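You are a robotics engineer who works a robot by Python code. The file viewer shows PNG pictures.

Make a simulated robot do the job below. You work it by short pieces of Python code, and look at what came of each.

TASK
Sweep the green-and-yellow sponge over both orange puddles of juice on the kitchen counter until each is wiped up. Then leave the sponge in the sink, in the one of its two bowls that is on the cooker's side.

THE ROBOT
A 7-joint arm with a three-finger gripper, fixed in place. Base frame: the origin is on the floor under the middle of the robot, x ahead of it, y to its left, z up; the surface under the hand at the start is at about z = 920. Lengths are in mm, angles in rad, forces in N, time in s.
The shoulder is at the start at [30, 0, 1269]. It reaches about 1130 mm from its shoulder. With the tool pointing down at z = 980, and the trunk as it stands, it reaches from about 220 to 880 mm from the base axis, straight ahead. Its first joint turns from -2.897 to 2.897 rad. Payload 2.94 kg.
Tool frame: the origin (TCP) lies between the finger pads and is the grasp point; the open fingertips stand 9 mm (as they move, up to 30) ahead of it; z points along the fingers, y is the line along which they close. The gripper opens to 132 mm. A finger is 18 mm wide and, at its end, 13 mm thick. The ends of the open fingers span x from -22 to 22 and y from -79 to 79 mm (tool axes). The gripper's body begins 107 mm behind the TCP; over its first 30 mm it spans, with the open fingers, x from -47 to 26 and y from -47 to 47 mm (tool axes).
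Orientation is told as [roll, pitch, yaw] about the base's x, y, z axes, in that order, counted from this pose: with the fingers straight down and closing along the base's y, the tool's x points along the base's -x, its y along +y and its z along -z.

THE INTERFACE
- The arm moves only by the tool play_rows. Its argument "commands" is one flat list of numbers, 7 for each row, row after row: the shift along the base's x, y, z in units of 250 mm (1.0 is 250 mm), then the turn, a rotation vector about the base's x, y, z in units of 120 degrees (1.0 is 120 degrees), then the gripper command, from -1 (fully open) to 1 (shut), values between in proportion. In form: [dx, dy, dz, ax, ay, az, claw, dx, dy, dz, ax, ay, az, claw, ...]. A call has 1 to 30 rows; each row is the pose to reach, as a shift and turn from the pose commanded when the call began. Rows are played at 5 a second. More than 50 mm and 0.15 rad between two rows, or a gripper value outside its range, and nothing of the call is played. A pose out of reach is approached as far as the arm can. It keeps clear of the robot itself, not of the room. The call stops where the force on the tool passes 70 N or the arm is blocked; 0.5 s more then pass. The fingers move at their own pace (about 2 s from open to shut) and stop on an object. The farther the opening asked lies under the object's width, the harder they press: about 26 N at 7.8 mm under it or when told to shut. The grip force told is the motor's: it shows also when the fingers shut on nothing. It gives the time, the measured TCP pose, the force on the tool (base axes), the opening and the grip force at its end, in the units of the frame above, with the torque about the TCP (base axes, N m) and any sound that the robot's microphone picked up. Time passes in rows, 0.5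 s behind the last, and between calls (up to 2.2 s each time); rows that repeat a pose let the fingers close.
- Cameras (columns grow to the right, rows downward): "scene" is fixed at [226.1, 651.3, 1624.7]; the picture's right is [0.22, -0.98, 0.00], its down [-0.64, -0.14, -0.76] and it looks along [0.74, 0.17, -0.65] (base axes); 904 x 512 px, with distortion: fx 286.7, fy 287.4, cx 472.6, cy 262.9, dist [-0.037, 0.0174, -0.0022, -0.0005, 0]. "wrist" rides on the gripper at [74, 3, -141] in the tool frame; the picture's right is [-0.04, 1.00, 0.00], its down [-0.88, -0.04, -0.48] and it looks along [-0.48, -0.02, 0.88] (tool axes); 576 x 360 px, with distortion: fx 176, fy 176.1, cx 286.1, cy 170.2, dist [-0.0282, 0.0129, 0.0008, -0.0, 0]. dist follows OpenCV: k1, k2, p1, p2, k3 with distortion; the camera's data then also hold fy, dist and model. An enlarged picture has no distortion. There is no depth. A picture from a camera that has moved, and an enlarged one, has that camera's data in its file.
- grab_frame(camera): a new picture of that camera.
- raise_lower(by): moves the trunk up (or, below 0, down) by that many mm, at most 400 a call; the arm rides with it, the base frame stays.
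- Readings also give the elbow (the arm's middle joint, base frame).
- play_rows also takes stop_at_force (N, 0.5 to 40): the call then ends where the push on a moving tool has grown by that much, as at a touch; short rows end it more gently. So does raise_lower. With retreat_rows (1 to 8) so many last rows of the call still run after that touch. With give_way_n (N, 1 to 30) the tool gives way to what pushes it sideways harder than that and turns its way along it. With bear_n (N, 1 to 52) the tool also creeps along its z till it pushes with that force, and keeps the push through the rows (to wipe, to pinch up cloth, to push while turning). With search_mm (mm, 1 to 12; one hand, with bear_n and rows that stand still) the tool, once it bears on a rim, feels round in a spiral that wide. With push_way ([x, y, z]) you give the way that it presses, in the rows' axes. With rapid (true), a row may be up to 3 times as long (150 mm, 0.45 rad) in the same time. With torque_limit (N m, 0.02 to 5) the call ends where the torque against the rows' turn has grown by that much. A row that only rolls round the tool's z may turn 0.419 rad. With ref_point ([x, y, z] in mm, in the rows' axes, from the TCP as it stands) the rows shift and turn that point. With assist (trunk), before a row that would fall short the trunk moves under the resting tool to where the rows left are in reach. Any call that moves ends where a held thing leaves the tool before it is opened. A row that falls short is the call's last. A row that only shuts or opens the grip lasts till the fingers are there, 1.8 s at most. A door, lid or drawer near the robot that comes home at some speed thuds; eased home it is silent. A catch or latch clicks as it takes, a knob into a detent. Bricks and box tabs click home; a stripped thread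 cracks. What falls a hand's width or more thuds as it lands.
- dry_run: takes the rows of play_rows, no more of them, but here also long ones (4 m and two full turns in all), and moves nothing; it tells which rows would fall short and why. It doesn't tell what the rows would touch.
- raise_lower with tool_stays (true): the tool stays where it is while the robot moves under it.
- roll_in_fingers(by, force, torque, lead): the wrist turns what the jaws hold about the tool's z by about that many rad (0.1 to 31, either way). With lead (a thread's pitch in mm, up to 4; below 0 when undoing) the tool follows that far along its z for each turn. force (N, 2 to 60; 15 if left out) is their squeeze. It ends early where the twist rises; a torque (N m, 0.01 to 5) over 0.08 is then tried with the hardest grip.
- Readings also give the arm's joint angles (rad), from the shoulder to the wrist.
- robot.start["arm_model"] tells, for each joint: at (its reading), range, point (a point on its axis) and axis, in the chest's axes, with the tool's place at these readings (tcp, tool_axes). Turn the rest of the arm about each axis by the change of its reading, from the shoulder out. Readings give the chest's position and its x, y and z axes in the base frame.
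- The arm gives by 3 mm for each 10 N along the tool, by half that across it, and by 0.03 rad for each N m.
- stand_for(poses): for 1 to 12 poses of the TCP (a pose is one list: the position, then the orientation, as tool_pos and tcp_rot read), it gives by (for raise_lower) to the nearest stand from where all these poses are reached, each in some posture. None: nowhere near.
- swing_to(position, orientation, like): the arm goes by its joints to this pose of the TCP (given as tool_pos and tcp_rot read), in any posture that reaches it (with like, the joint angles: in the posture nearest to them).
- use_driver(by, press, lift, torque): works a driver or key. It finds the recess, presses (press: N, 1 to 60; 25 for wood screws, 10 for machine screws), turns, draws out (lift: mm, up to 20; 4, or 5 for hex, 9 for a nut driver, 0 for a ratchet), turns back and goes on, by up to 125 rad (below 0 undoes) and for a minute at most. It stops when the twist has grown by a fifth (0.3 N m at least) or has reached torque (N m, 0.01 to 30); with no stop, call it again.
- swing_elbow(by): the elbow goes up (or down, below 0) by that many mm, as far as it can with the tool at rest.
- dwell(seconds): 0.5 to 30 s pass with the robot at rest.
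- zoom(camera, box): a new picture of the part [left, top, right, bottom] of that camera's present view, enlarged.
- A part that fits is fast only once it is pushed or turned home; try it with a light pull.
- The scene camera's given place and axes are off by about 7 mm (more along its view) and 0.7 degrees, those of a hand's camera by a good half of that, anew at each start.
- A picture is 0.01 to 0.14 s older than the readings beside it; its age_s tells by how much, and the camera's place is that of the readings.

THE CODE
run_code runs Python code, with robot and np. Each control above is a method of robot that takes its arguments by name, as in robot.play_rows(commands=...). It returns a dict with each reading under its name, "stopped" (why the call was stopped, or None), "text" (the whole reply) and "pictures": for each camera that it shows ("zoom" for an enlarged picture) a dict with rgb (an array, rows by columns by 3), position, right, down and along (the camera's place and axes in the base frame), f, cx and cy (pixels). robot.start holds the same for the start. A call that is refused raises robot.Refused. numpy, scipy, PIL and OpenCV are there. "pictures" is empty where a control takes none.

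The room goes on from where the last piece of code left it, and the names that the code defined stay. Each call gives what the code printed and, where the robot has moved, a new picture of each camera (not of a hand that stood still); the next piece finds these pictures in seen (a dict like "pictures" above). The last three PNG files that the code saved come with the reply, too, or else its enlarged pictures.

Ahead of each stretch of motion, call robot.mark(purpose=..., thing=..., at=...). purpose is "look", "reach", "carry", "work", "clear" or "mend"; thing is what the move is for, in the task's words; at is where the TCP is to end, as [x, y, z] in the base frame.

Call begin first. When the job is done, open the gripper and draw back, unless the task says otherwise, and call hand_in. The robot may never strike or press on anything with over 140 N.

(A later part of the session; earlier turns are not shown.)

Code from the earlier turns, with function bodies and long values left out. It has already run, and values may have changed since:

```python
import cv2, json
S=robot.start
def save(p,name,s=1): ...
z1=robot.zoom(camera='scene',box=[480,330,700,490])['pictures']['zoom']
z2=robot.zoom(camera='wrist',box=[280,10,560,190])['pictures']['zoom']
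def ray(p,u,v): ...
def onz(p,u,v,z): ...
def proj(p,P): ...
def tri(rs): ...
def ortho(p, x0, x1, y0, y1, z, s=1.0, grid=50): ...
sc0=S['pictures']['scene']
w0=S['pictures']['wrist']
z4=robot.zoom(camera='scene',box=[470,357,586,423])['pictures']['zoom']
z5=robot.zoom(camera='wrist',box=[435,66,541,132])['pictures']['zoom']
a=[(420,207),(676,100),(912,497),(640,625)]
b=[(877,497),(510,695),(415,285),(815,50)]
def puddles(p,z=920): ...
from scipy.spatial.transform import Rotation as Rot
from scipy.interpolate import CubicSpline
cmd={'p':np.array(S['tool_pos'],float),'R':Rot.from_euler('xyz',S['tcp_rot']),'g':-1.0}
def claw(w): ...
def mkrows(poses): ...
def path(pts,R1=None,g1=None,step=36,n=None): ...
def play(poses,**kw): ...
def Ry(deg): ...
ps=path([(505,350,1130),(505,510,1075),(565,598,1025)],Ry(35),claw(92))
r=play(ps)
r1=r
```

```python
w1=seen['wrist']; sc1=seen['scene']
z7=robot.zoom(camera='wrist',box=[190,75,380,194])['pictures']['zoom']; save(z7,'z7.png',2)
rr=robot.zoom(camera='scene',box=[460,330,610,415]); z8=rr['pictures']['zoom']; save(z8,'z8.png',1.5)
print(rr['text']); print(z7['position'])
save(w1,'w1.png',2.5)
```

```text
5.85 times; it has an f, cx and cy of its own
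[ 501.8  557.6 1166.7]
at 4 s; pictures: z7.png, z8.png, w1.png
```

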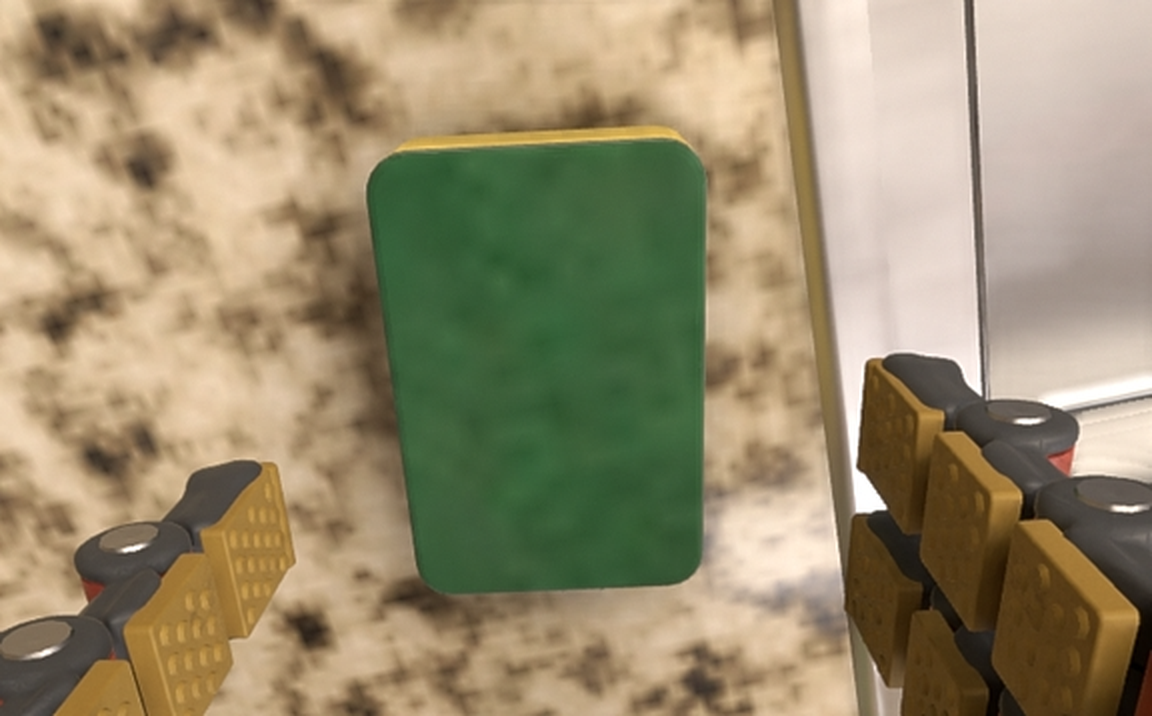

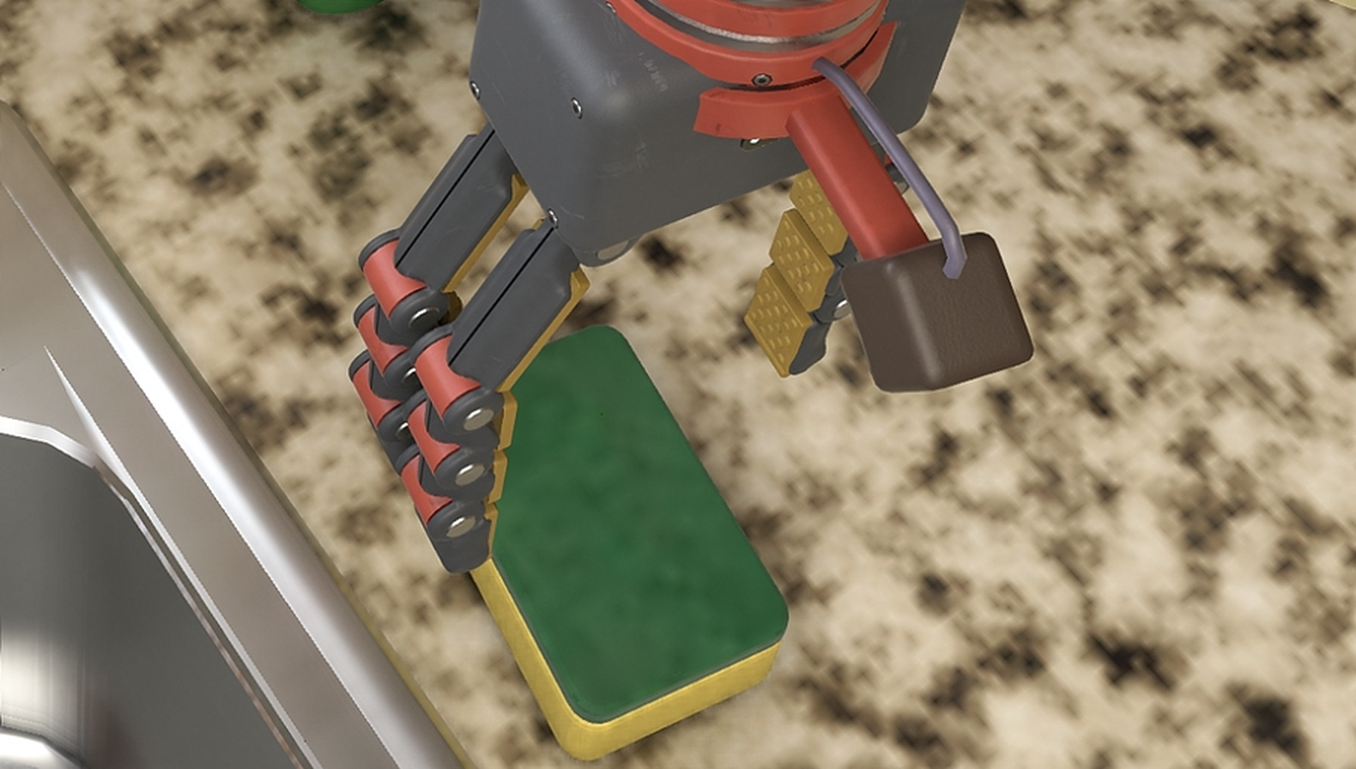

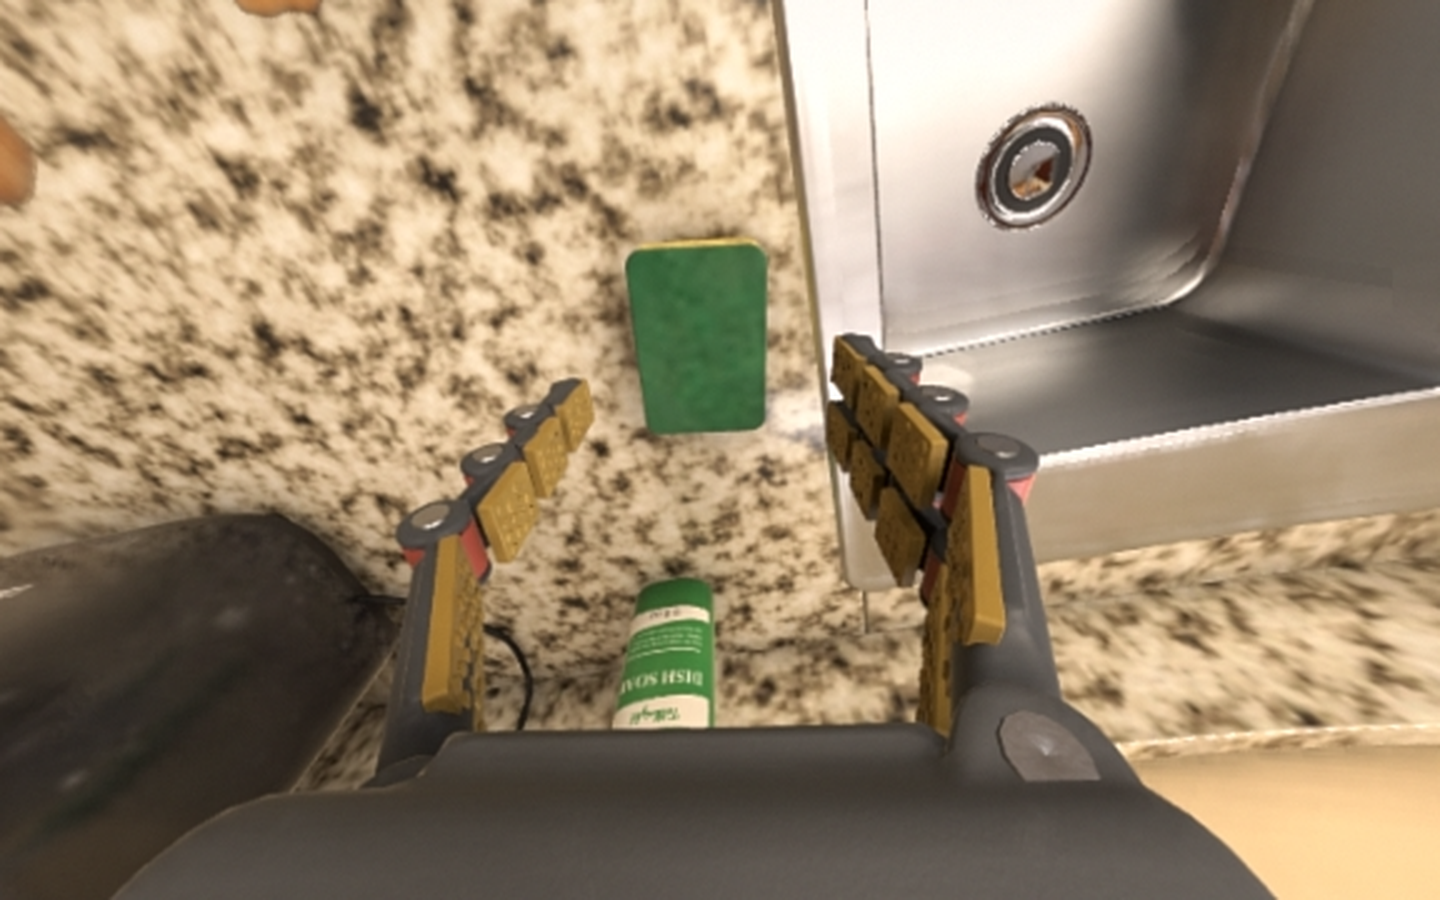

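```python
c=[(702,583),(421,596),(364,157),(706,139)]
for i in range(4):
    print(tri([ray(z7,c[i][0]/2,c[i][1]/2),ray(z5,b[i][0]/2,b[i][1]/2)]))
for zt in (945,950,955):
    P=np.array([onz(z7,u/2,v/2,zt) for u,v in c]); 
    L=(P[0]-P[3]+P[1]-P[2])/2; W=(P[0]-P[1]+P[3]-P[2])/2
    print(zt,P.mean(0).round(1),np.linalg.norm(L).round(1),np.linalg.norm(W).round(1),np.degrees(np.arctan2(L[1],L[0])).round(1),np.degrees(np.arctan2(W[1],W[0])).round(1))
R0=np.diag([-1.,1,-1])
def toolR(r): return Rot.from_euler('xyz',r['tcp_rot']).as_matrix()@R0
def intool(r,X): return (np.array(X)-r['tool_pos'])@toolR(r)
for (wu,wv),(su,sv),xx in (((274,463),(782,376),9),((296,560),(745,318),-9),((866,360),(489,560),22)):
    X,e=tri([ray(z7,wu/2,wv/2),ray(z8,su/1.5,sv/1.5)]); print('tip',intool(r1,X).round(1),e)
    o,d=ray(z7,wu/2,wv/2); o=intool(r1,o); d=d@toolR(r1)
    print('  by y',(o+d*(np.sign(d[1])*46-o[1])/d[1]).round(1),' by x',(o+d*(xx-o[0])/d[0]).round(1))
print('drain',tri([ray(sc1,434,493),ray(w1,1034/2.5,168/2.5)]))
# open fingertips at start
for (u,v),xx in (((521,398),9),((530,440),-9),((904,348),22),((888,455),-22)):
    o,d=ray(w0,u/2.5,v/2.5); o=intool(S,o); d=d@toolR(S)
    print('open by y',(o+d*(np.sign(d[1])*66-o[1])/d[1]).round(1),' by x',(o+d*(xx-o[0])/d[0]).round(1))
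```

```text
(array([583.00420638, 642.28983886, 961.23715177]), [1.0413595256611325, 1.0413595256610262])
(array([619.10734555, 590.48891875, 961.66444349]), [0.8707102729238156, 0.8707102729238353])
(array([542.32890561, 537.64210569, 961.25069044]), [0.024325216402561824, 0.024325216402409734])
(array([506.85756807, 588.75497417, 961.71624735]), [0.6088875078102963, 0.6088875078103126])
945 [567.  592.2 945. ] 99.8 67.9 34.9 125.2
950 [565.5 591.4 950. ] 97.5 66.4 34.9 125.2
955 [564.1 590.6 955. ] 95.3 64.8 34.9 125.2
tip [ -0.  -56.9  39.2] [2.8419254402369774, 2.8419254402370533]
  by y [ 15.4 -46.    8. ]  by x [  9.  -51.4  24.1]
tip [-22.  -59.1  45.4] [1.8875306505101241, 1.8875306505104086]
  by y [ -1.8 -46.    9.3]  by x [ -9.  -50.7  23.5]
tip [20.9 45.3 20.3] [2.6516194384236913, 2.65161943842379]
  by y [22.2 46.  24.8]  by x [22.  46.2 25.6]
drain (array([349.89103798, 771.14365289, 763.21464727]), [4.330961886094664, 4.330961886094733])
open by y [ 12.4 -66.   -3.6]  by x [  9.  -69.9   4.2]
open by y [ -3.1 -66.   -5.5]  by x [ -9.  -71.3   5. ]
open by y [21.6 66.   4.8]  by x [22.  65.5  3.6]
open by y [-20.9  66.    3.3]  by x [-22.   66.7   5. ]
at 4 s; pictures: none, as the robot has not moved
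```

```python
from scipy.optimize import least_squares
def matches(pa,pb,pts,z=922,half=30,srch=20):
    out=[]
    for x,y in pts:
        def ok(p,h):
            uv=proj(p,np.array([[x+i*h,y+j*h,z] for i in(-1,1) for j in(-1,1)])); H,W=p['rgb'].shape[:2]
            return (uv>1).all() and (uv[:,0]<W-1).all() and (uv[:,1]<H-1).all()
        if not(ok(pa,half) and ok(pb,half+5)): continue
        A=cv2.cvtColor(ortho(pa,x-half,x+half,y-half,y+half,z,2,0),cv2.COLOR_RGB2GRAY)
        B=cv2.cvtColor(ortho(pb,x-half-srch,x+half+srch,y-half-srch,y+half+srch,z,2,0),cv2.COLOR_RGB2GRAY)
        m=cv2.matchTemplate(B,A,cv2.TM_CCOEFF_NORMED); _,mx,_,(cx,cy)=cv2.minMaxLoc(m)
        if mx>0.8:
            dx=-(cy/2-srch); dy=-(cx/2-srch)
            out.append((proj(pa,[x,y,z]),proj(pb,[x+dx,y+dy,z]),(x,y,dx,dy,round(mx,2))))
    return out
pts=[(x,y) for x in range(420,900,40) for y in range(60,720,40) if 540<(x+y)*.707<1050 and (x-y)*.707>-40 and np.hypot(x-570,y-600)>105]
M={('s','w0'):matches(sc0,w0,pts),('s','w1'):matches(sc0,w1,pts),('w0','w1'):matches(w0,w1,pts)}
for k,v in M.items(): print(k,len(v))
cams={'s':(sc0,None),'w0':(w0,S),'w1':(w1,r1)}
def corr(p,r,x):
    q=dict(p)
    if r is None: dR=Rot.from_rotvec(x[9:12]).as_matrix(); dp=x[6:9]
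    else: T=toolR(r); dR=Rot.from_rotvec(T@x[3:6]).as_matrix(); dp=T@x[0:3]
    q['position']=p['position']+dp
    for k in('right','down','along'): q[k]=dR@p[k]
    return q
def res(x):
    C={k:corr(*v,x) for k,v in cams.items()}; e=[]
    for (i,j),ms in M.items():
        for ua,ub,_ in ms: e+=list((onz(C[i],*ua,x[12])-onz(C[j],*ub,x[12]))[:2]/1.0)
    for (wu,wv),(su,sv) in (((274,463),(782,376)),((296,560),(745,318)),((866,360),(489,560))):
        e.append(tri([ray(corr(z7,r1,x),wu/2,wv/2),ray(corr(z8,None,x),su/1.5,sv/1.5)])[1][0]/0.5)
    e+=list(x[0:3]/2.5)+list(x[3:6]/0.005)+list(x[6:9]/6)+list(x[9:12]/0.009)+[(x[12]-920)/6]
    return np.array(e)
x0=np.zeros(13);x0[12]=920
sol=least_squares(res,x0,loss='soft_l1',x_scale=[1]*3+[.002]*3+[1]*3+[.002]*3+[1]); xc=sol.x
print(xc.round(4),np.std(sol.fun),np.sqrt(np.diag(np.linalg.inv(sol.jac.T@sol.jac))).round(4))
P=np.array([tri([ray(corr(z7,r1,xc),c[i][0]/2,c[i][1]/2),ray(corr(z5,S,xc),b[i][0]/2,b[i][1]/2),ray(corr(z4,None,xc),a[i][0]/1.5,a[i][1]/1.5)])[0] for i in range(4)]); print(P.round(1),P.mean(0))
for (wu,wv),(su,sv),xx in (((274,463),(782,376),9),((296,560),(745,318),-9),((866,360),(489,560),22)):
    o,d=ray(corr(z7,r1,xc),wu/2,wv/2); o=intool(r1,o); d=d@toolR(r1)
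    print(' by x',(o+d*(xx-o[0])/d[0]).round(1))
print('drain',tri([ray(corr(sc0,None,xc),434,493),ray(corr(w1,r1,xc),1034/2.5,168/2.5)]))
```

```text
('s', 'w0') 85
('s', 'w1') 46
('w0', 'w1') 19
[-3.59740e+00 -4.21900e-01  9.16100e-01  2.40000e-03  1.00000e-04
 -4.00000e-04 -4.47950e+00 -3.14000e-02  1.04440e+00 -4.70000e-03
 -2.80000e-03 -4.40000e-03  9.24927e+02] 0.3437400897519099 [2.9460e+00 1.9366e+00 2.4326e+00 1.0000e-03 1.2000e-03 3.1000e-03
 2.2395e+00 1.8603e+00 3.2761e+00 1.4000e-03 1.7000e-03 3.2000e-03
 2.8965e+00]
[[586.6 644.  956.9]
 [623.  591.3 958.2]
 [545.8 538.1 957.2]
 [509.7 590.3 956.5]] [566.29558487 590.93982596 957.19999777]
 by x [  9.  -49.1  15.8]
 by x [ -9.  -49.1  17.2]
 by x [22.  42.5 15.2]
drain (array([351.04780841, 769.94713199, 759.64619086]), [0.9041485678807519, 0.9041485678807166])
at 4 s; pictures: none, as the robot has not moved
```

```python
robot.mark(purpose='reach',thing='green-and-yellow sponge',at=[566,591,959])
r=play(path([(566,592,995),(566,591,959)],g1=claw(80),n=5)); r2=r
z9=robot.zoom(camera='wrist',box=[190,100,380,219])['pictures']['zoom']; save(z9,'z9.png',2)
z10=robot.zoom(camera='scene',box=[460,345,610,430])['pictures']['zoom']; save(z10,'z10.png',1.5)
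```

```text
time: 6.0
tool_pos: [564.9, 590.8, 959.4]
tcp_rot: [0.002, -0.001, 0.61]
force: [0.2, -0.7, -1.3]
moment: [0.02, 0.01, 0.0]
width: 80.7
grasp_force: 0.1
joint angles: [-0.834, 0.984, 0.316, 0.817, 0.002, 1.016, 0.223]
elbow: [308.9, 307.1, 1413.4]
joints allow a turn about the tool's z of: [2.793, -3.142]
trunk travel left (down, up): [-333.0, 207.0]
chest position: [6.7, 7.2, 1268.9]
chest axes: [[1.0, 0.0, -0.005], [0.0, 1.0, -0.0059], [0.005, 0.0059, 1.0]]
at 6 s; pictures: scene, wrist, z9.png, z10.png
```

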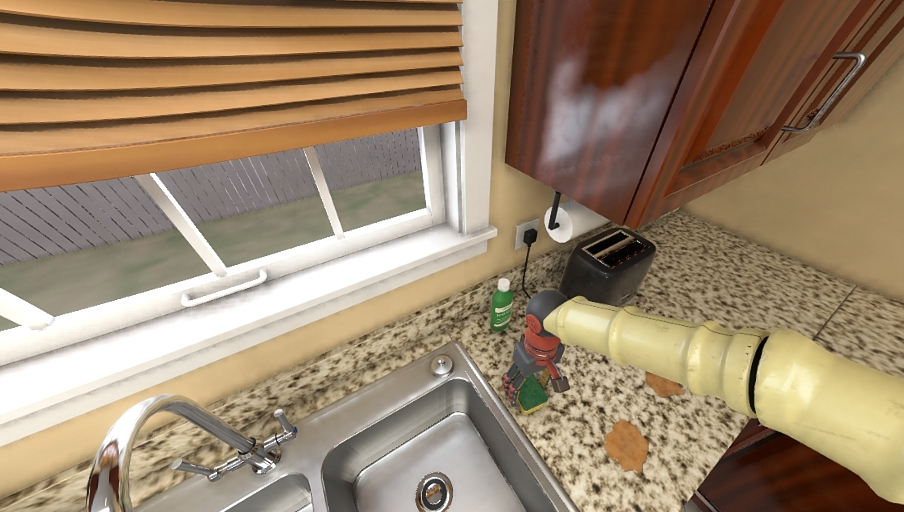

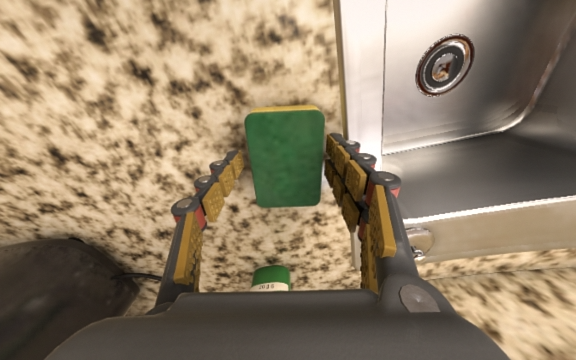

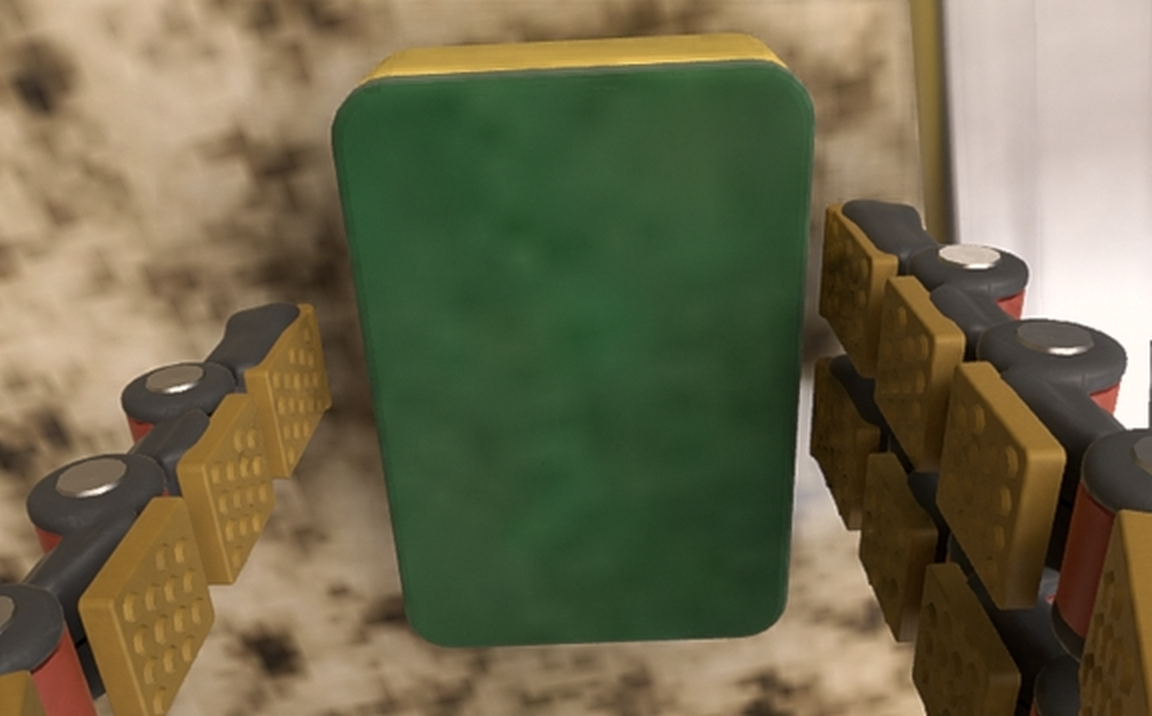

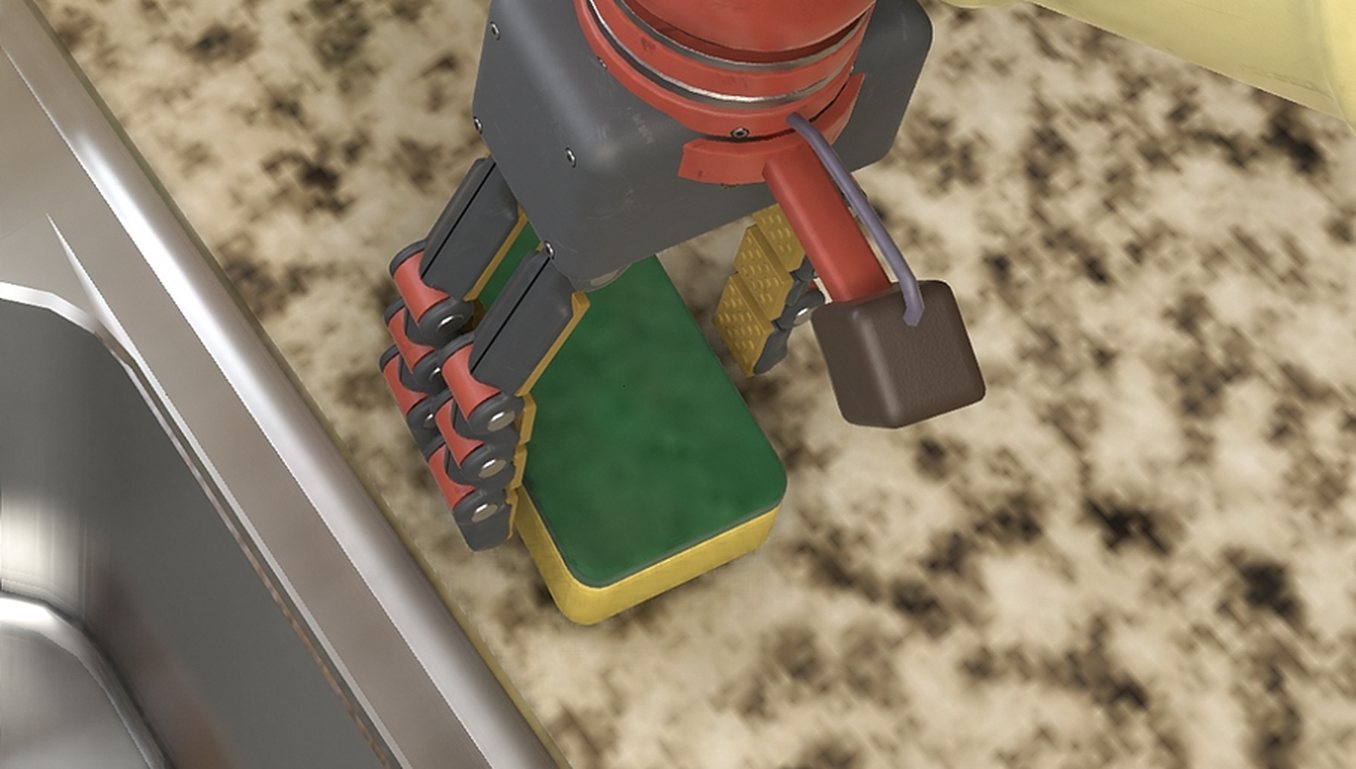

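```python
d4=[(785,634),(410,649),(328,88),(817,62)]
for X in (x0,xc):
    P=np.array([tri([ray(corr(z9,r2,X),d4[i][0]/2,d4[i][1]/2),ray(corr(z7,r1,X),c[i][0]/2,c[i][1]/2)])[0] for i in range(4)]); print(P.round(1),intool(r2,P.mean(0)))
    for zt in (950,954,958):
        P=np.array([onz(corr(z9,r2,X),u/2,v/2,zt) for u,v in d4]); 
        L=(P[0]-P[3]+P[1]-P[2])/2; W=(P[0]-P[1]+P[3]-P[2])/2
        print(zt,intool(r2,P.mean(0)).round(1),np.linalg.norm(L).round(1),np.linalg.norm(W).round(1))
    for zt in (932,936,940):
        print('tips',zt,[intool(r2,onz(corr(z9,r2,X),u/2,v/2,zt)).round(1) for u,v in ((315,305),(331,405),(826,206),(811,450))])
```

```text
[[585.  644.8 953.9]
 [622.1 590.7 955.3]
 [543.9 536.4 953.8]
 [506.5 591.2 945.5]] [0.47736166 0.27148198 7.28962028]
950 [-1.3 -0.6  9.4] 99.3 67.5
954 [ 0.7 -0.6  5.4] 96.6 65.7
958 [ 2.7 -0.5  1.4] 93.9 63.9
tips 932 [array([  9.4, -46.2,  27.3]), array([ -9.8, -46.6,  27.3]), array([22.8, 39.5, 27.5]), array([-23. ,  39.8,  27.5])]
tips 936 [array([ 10.9, -45.1,  23.3]), array([ -7.8, -45.4,  23.3]), array([24. , 38.6, 23.5]), array([-20.6,  38.9,  23.5])]
tips 940 [array([ 12.5, -43.9,  19.3]), array([ -5.8, -44.2,  19.3]), array([25.3, 37.7, 19.5]), array([-18.3,  38. ,  19.5])]
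[[588.3 646.1 953.1]
 [625.5 592.1 954.4]
 [547.5 537.7 952. ]
 [509.9 592.3 945.7]] [-3.05802009 -0.65497925  8.10551274]
950 [-4.4 -1.4  9.4] 98.6 67.1
954 [-2.4 -1.3  5.4] 96.0 65.3
958 [-0.4 -1.2  1.4] 93.3 63.5
tips 932 [array([  6.1, -46.8,  27.3]), array([-13. , -47.1,  27.3]), array([19.5, 38.5, 27.5]), array([-26. ,  38.8,  27.5])]
tips 936 [array([  7.7, -45.6,  23.3]), array([-11. , -45.9,  23.3]), array([20.8, 37.6, 23.5]), array([-23.6,  37.9,  23.5])]
tips 940 [array([  9.2, -44.5,  19.3]), array([ -8.9, -44.7,  19.3]), array([22. , 36.7, 19.5]), array([-21.3,  37. ,  19.5])]
at 6 s; pictures: none, as the robot has not moved
```

```python
r=play([(cmd['p'],cmd['R'],claw(52))]); r3=r
z11=robot.zoom(camera='wrist',box=[190,100,380,219])['pictures']['zoom']; save(z11,'z11.png',2)
z12=robot.zoom(camera='scene',box=[460,345,610,430])['pictures']['zoom']; save(z12,'z12.png',1.5)
```

```text
time: 7.2
tool_pos: [565.7, 592.8, 960.1]
tcp_rot: [0.002, -0.001, 0.61]
force: [1.1, 0.1, 1.4]
mean force: [-0.14, 0.04, 0.35]
moment: [0.0, 0.02, 0.01]
width: 53.7
grasp_force: 5.0
joint angles: [-0.834, 0.986, 0.312, 0.813, 0.003, 1.021, 0.223]
elbow: [306.4, 306.2, 1411.6]
joints allow a turn about the tool's z of: [2.793, -3.142]
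trunk travel left (down, up): [-333.0, 207.0]
chest position: [6.5, 7.1, 1268.9]
chest axes: [[1.0, 0.0, -0.0048], [0.0, 1.0, -0.0058], [0.0048, 0.0058, 1.0]]
at 7 s; pictures: scene, wrist, z11.png, z12.png
```

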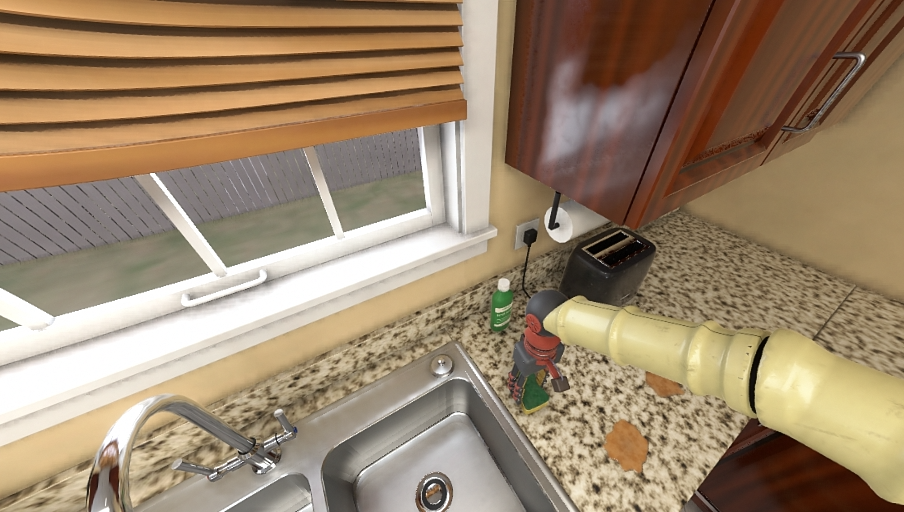

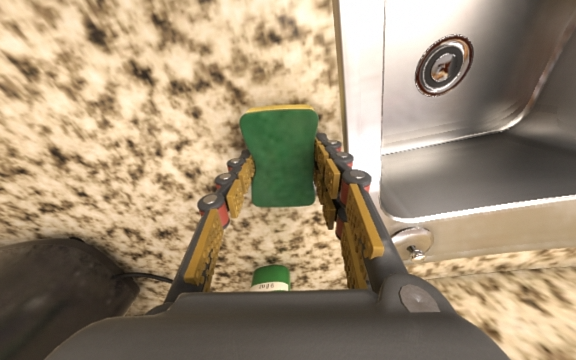

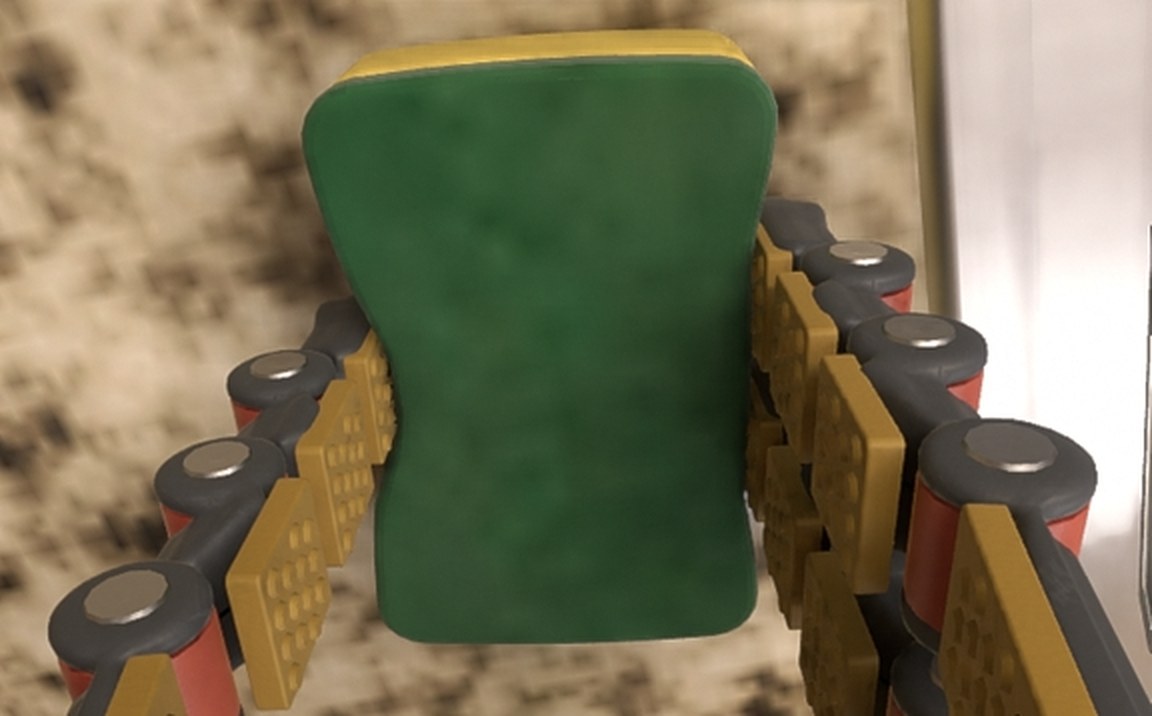

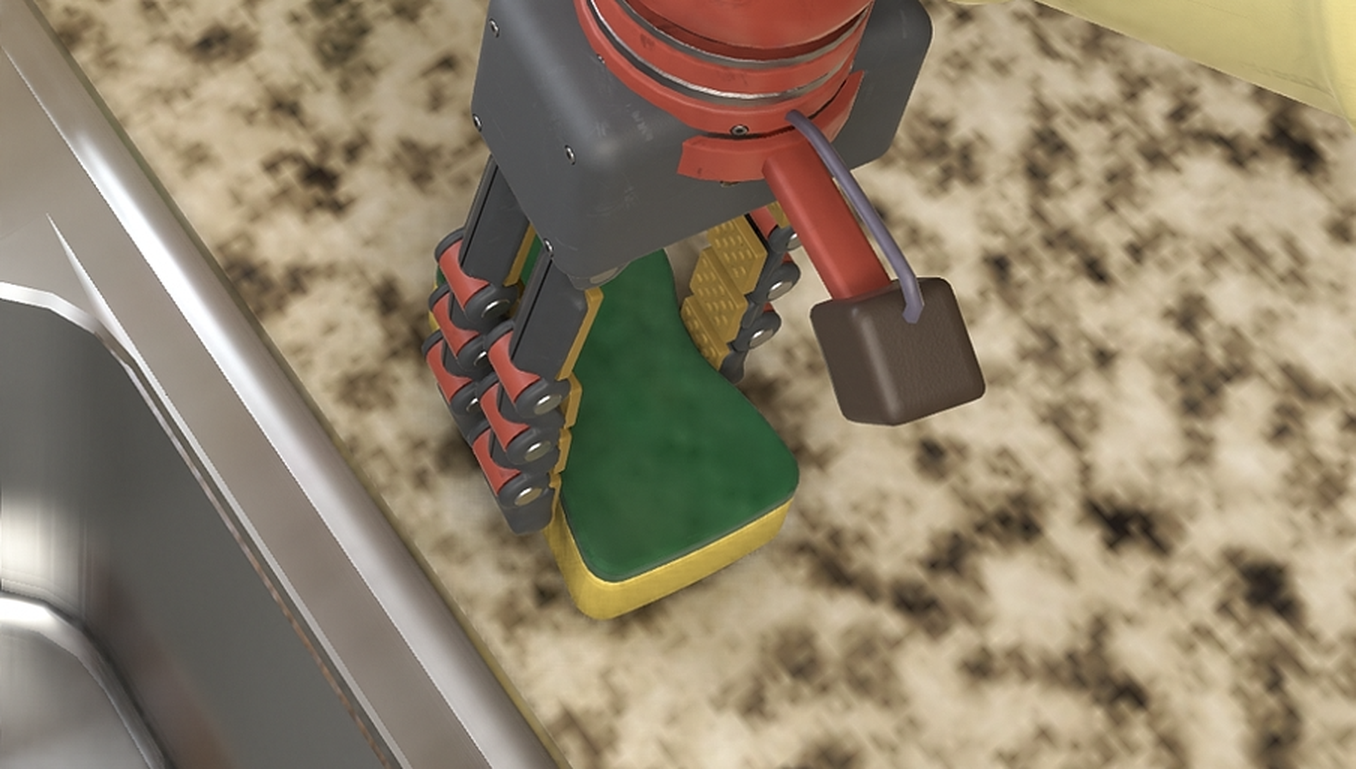

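```python
u=np.array([np.cos(np.radians(-42)),np.sin(np.radians(-42)),0]); v=np.array([-u[1],u[0],0])
PU=[]
for p in (corr(z1,None,xc),corr(z2,S,xc)):
    Q=sorted(puddles(p,924.9),key=lambda P:P[:,0].mean())
    for P in Q: print((P@u).min().round(),(P@u).max().round(),(P@v).min().round(),(P@v).max().round())
    PU.append(Q)
def cen(P): return u*((P@u).min()+(P@u).max())/2+v*((P@v).min()+(P@v).max())/2
C1,C2=cen(PU[0][0]),cen(PU[0][1]); print(C1,C2)
def at(C,a_,b_,z): return C+u*(a_-4)+v*b_+np.array([0,0,z])
st=at(C1,-76,-20,956); print(st)
robot.mark(purpose='carry',thing='green-and-yellow sponge',at=st.tolist())
ps=path([(558,582,985),(495,500,1000),st+[5,6,26],st],Ry(48),claw(44),n=11)
ps=[(p,R,claw(44)) for p,R,g in ps]
r=play(ps); r4=r
z13=robot.zoom(camera='wrist',box=[150,80,400,236])['pictures']['zoom']; save(z13,'z13.png',2)
```

```text
74.0 177.0 555.0 644.0
288.0 383.0 581.0 669.0
73.0 177.0 559.0 646.0
288.0 384.0 583.0 672.0
[494.44990756 361.56346949   0.        ] [667.78828123 239.71754315   0.        ]
[421.6157094  400.23102149 956.        ]
time: 9.9
tool_pos: [421.5, 400.1, 958.2]
tcp_rot: [0.003, -0.005, 0.841]
force: [1.1, 1.2, 4.9]
moment: [0.0, 0.01, 0.0]
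width: 46.3
grasp_force: 7.5
joint angles: [-0.794, 0.365, 0.674, 1.532, 0.007, 0.56, -0.052]
elbow: [234.2, 209.1, 1556.5]
joints allow a turn about the tool's z of: [2.967, -2.967]
trunk travel left (down, up): [-333.0, 207.0]
chest position: [3.4, 4.9, 1268.0]
chest axes: [[1.0, 0.0, -0.0032], [0.0, 1.0, -0.0038], [0.0032, 0.0038, 1.0]]
at 10 s; pictures: scene, wrist, z13.png
```

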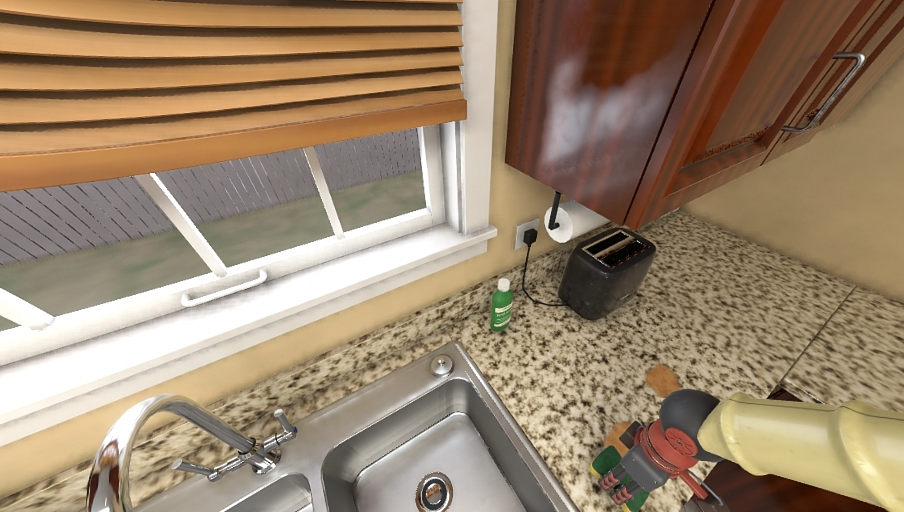

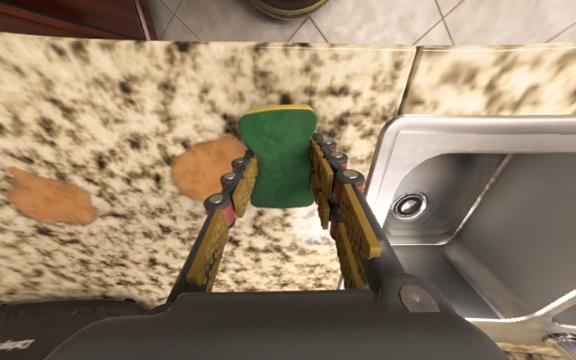

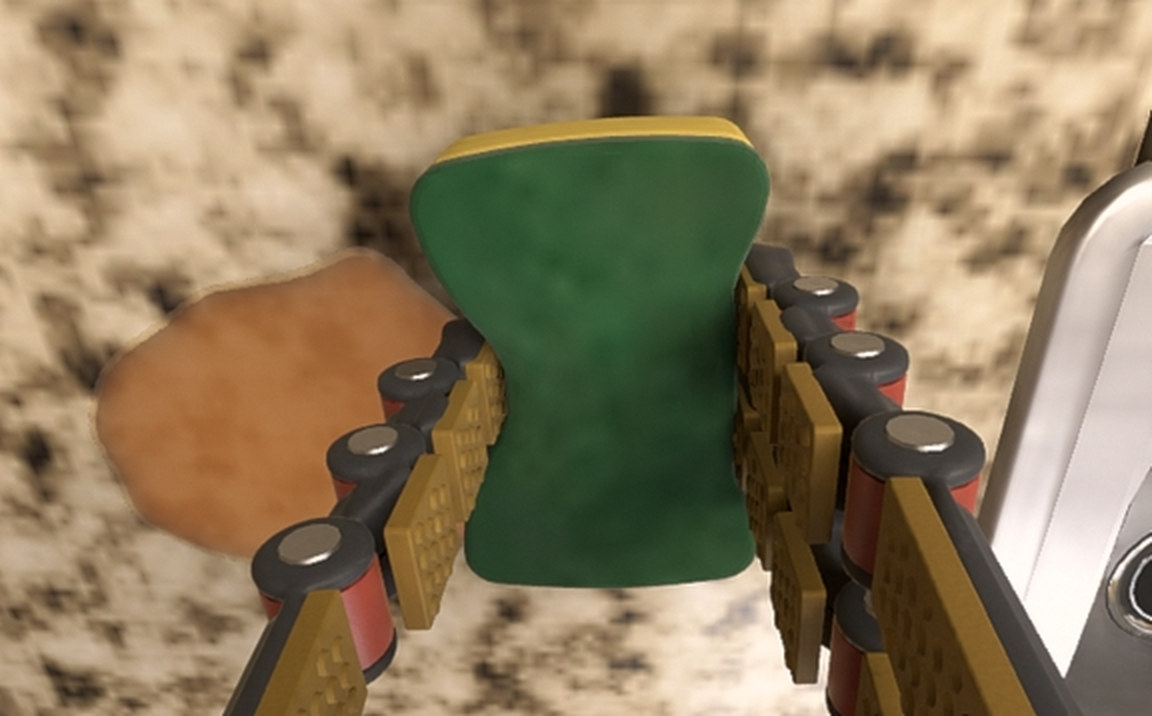

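```python
e=at(C1,88,-4,956)
robot.mark(purpose='work',thing='orange puddle of juice',at=e.tolist())
r=play(path([at(C1,-30,-8,956),at(C1,30,-4,956),e],step=15)); r5=r
z14=robot.zoom(camera='wrist',box=[170,80,420,236])['pictures']['zoom']; save(z14,'z14.png',2)
z15=robot.zoom(camera='scene',box=[520,350,760,490])['pictures']['zoom']; save(z15,'z15.png',1.2)
```

```text
time: 13.1
tool_pos: [553.4, 302.3, 957.4]
tcp_rot: [0.005, 0.006, 0.841]
force: [-1.2, 1.8, 4.0]
moment: [0.08, 0.07, 0.03]
width: 46.3
grasp_force: 7.1
joint angles: [-0.518, 0.468, 0.621, 1.408, 0.007, 0.644, -0.328]
elbow: [303.8, 159.4, 1532.4]
joints allow a turn about the tool's z of: [3.316, -2.618]
trunk travel left (down, up): [-333.0, 207.0]
chest position: [5.8, 4.3, 1267.9]
chest axes: [[1.0, 0.0, -0.0042], [0.0, 1.0, -0.0034], [0.0042, 0.0034, 1.0]]
at 13 s; pictures: scene, wrist, z14.png, z15.png
```

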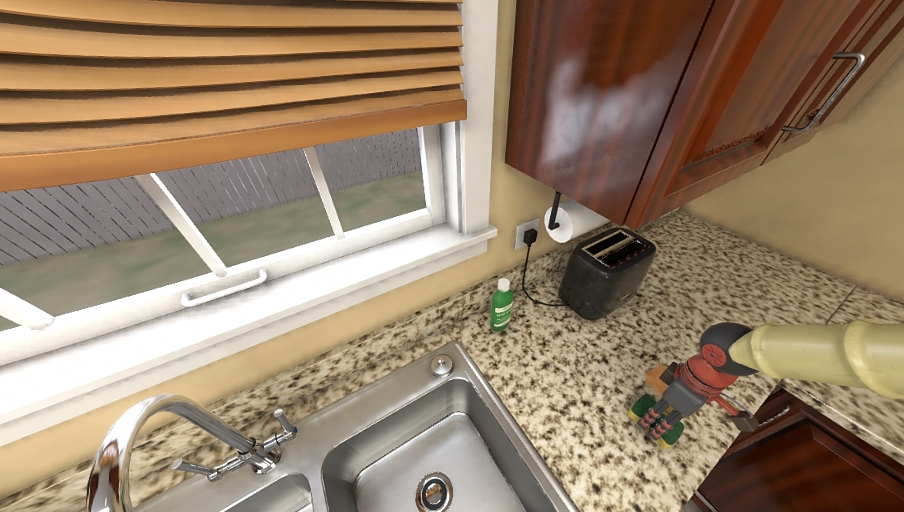

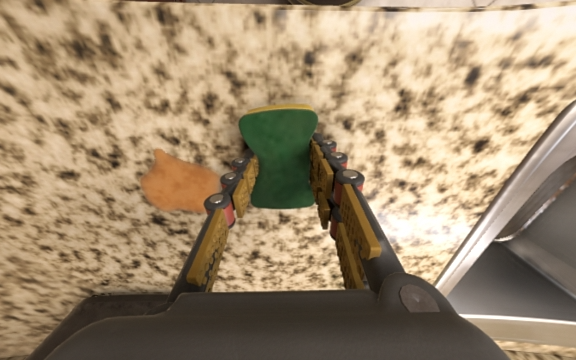

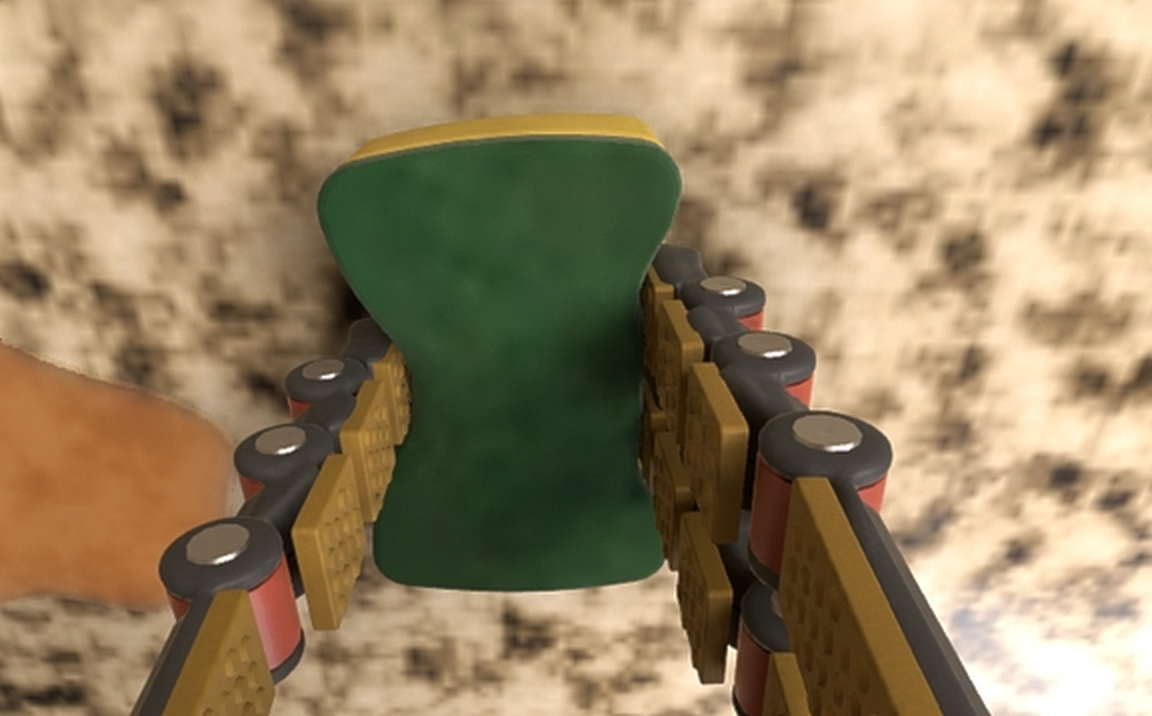

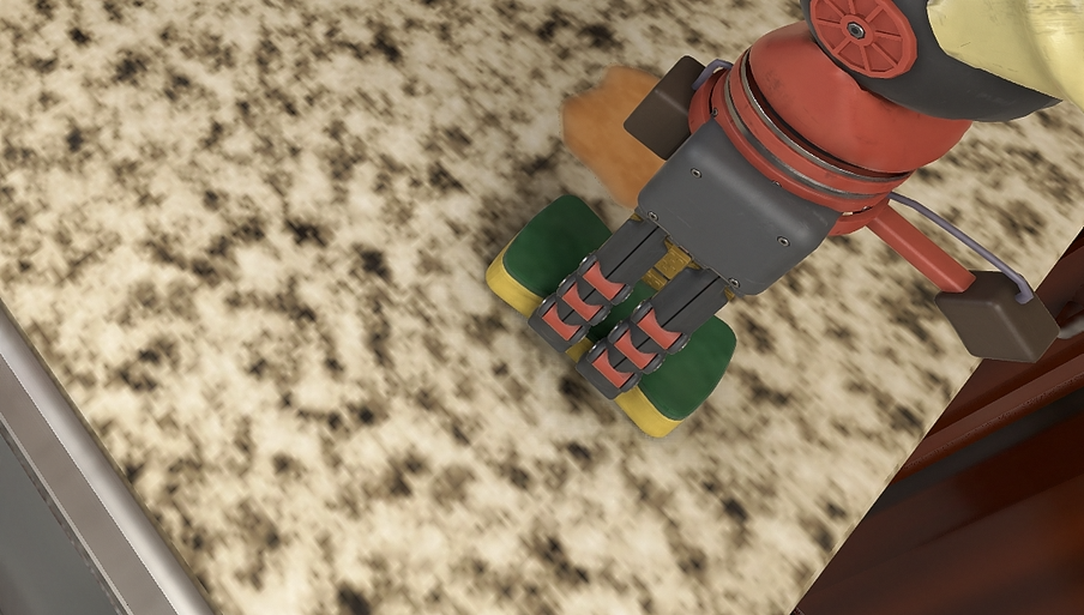

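```python
z16=robot.zoom(camera='scene',box=[555,405,705,490])['pictures']['zoom']
im=np.ascontiguousarray(z16['rgb']).astype(np.uint8).copy(); save(im,'z16.png',1.5)
uv=proj(corr(z16,None,xc),PU[0][0])
for q in uv[::12]: cv2.circle(im,(int(q[0]),int(q[1])),1,(0,0,255),-1)
save(im,'z16b.png',1.5)
```

```text
at 13 s; pictures: z16.png, z16b.png
```

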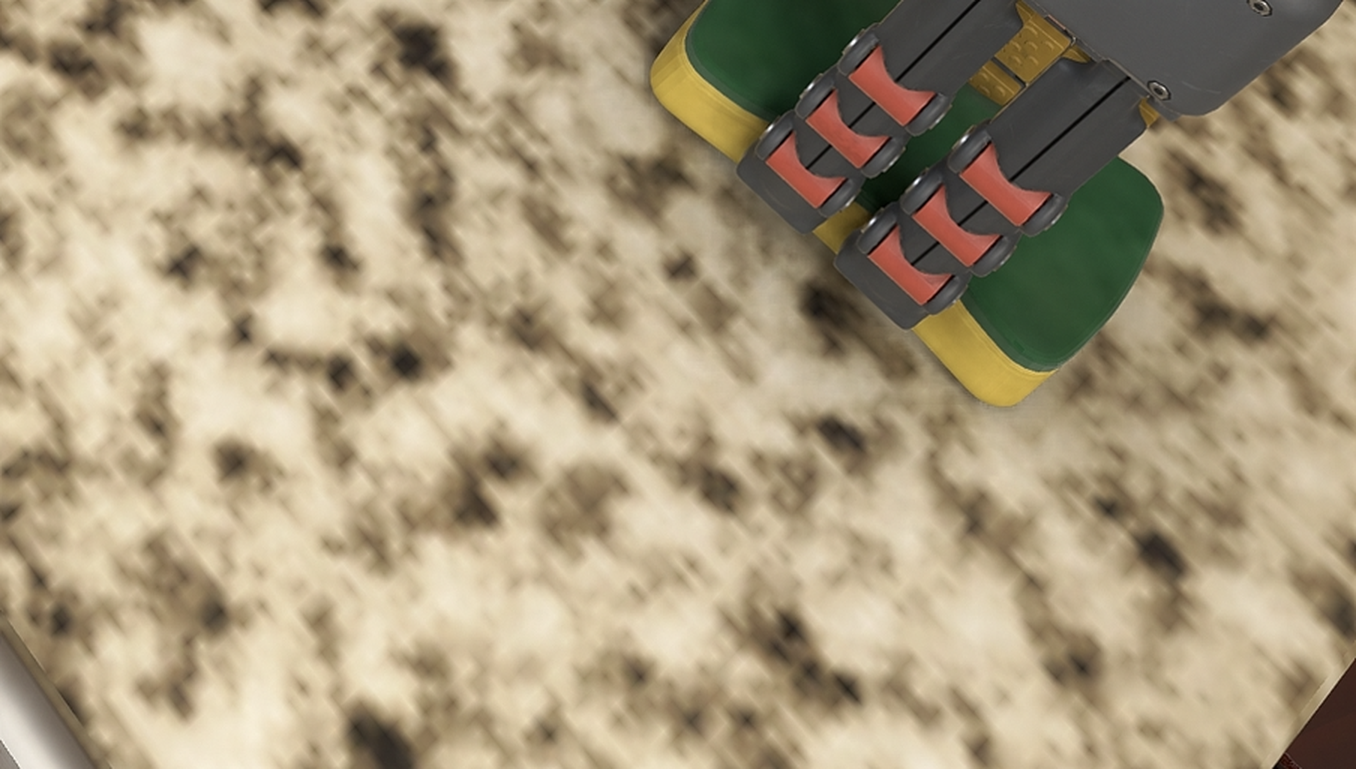

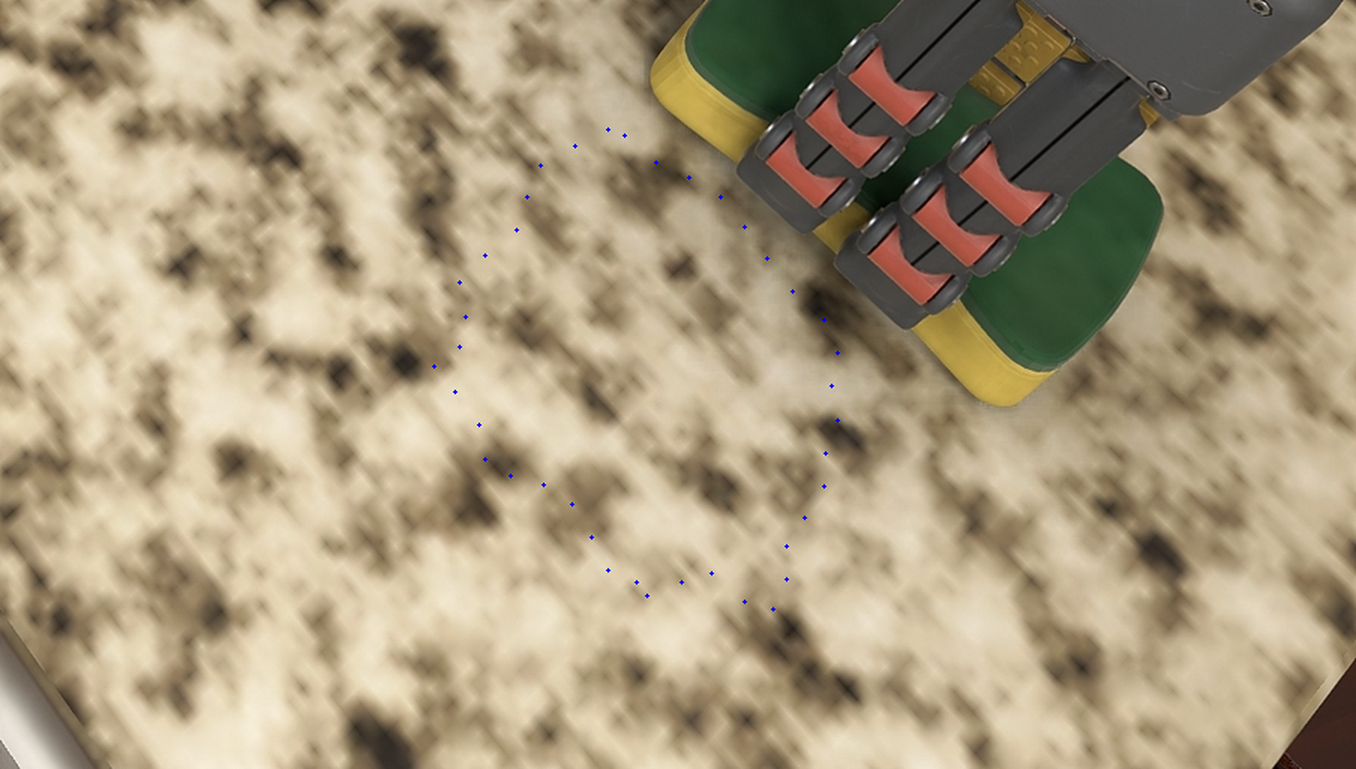

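```python
e=at(C2,86,-6,956)
robot.mark(purpose='work',thing='second orange puddle of juice',at=e.tolist())
r=play(path([at(C2,-75,-5,956),at(C2,-30,0,956),at(C2,30,-3,956),e],step=15)); r6=r
z17=robot.zoom(camera='scene',box=[590,340,740,425])['pictures']['zoom']
im=np.ascontiguousarray(z17['rgb']).astype(np.uint8).copy()
for q in proj(corr(z17,None,xc),PU[0][1])[::12]: cv2.circle(im,(int(q[0]),int(q[1])),1,(0,0,255),-1)
save(im,'z17.png',1.5)
z18=robot.zoom(camera='wrist',box=[190,70,480,251])['pictures']['zoom']; save(z18,'z18.png',2)
```

```text
time: 16.9
tool_pos: [725.1, 178.9, 960.0]
tcp_rot: [0.004, 0.004, 0.839]
force: [-2.1, 1.8, 3.2]
moment: [0.06, 0.03, -0.02]
width: 46.3
grasp_force: 7.2
joint angles: [-0.25, 0.744, 0.464, 1.086, 0.003, 0.848, -0.593]
elbow: [392.0, 92.2, 1477.3]
joints allow a turn about the tool's z of: [3.491, -2.269]
trunk travel left (down, up): [-333.0, 207.0]
chest position: [7.4, 2.1, 1268.8]
chest axes: [[1.0, 0.0, -0.0058], [-0.0001, 1.0, -0.0025], [0.0058, 0.0025, 1.0]]
at 17 s; pictures: scene, wrist, z17.png, z18.png
```

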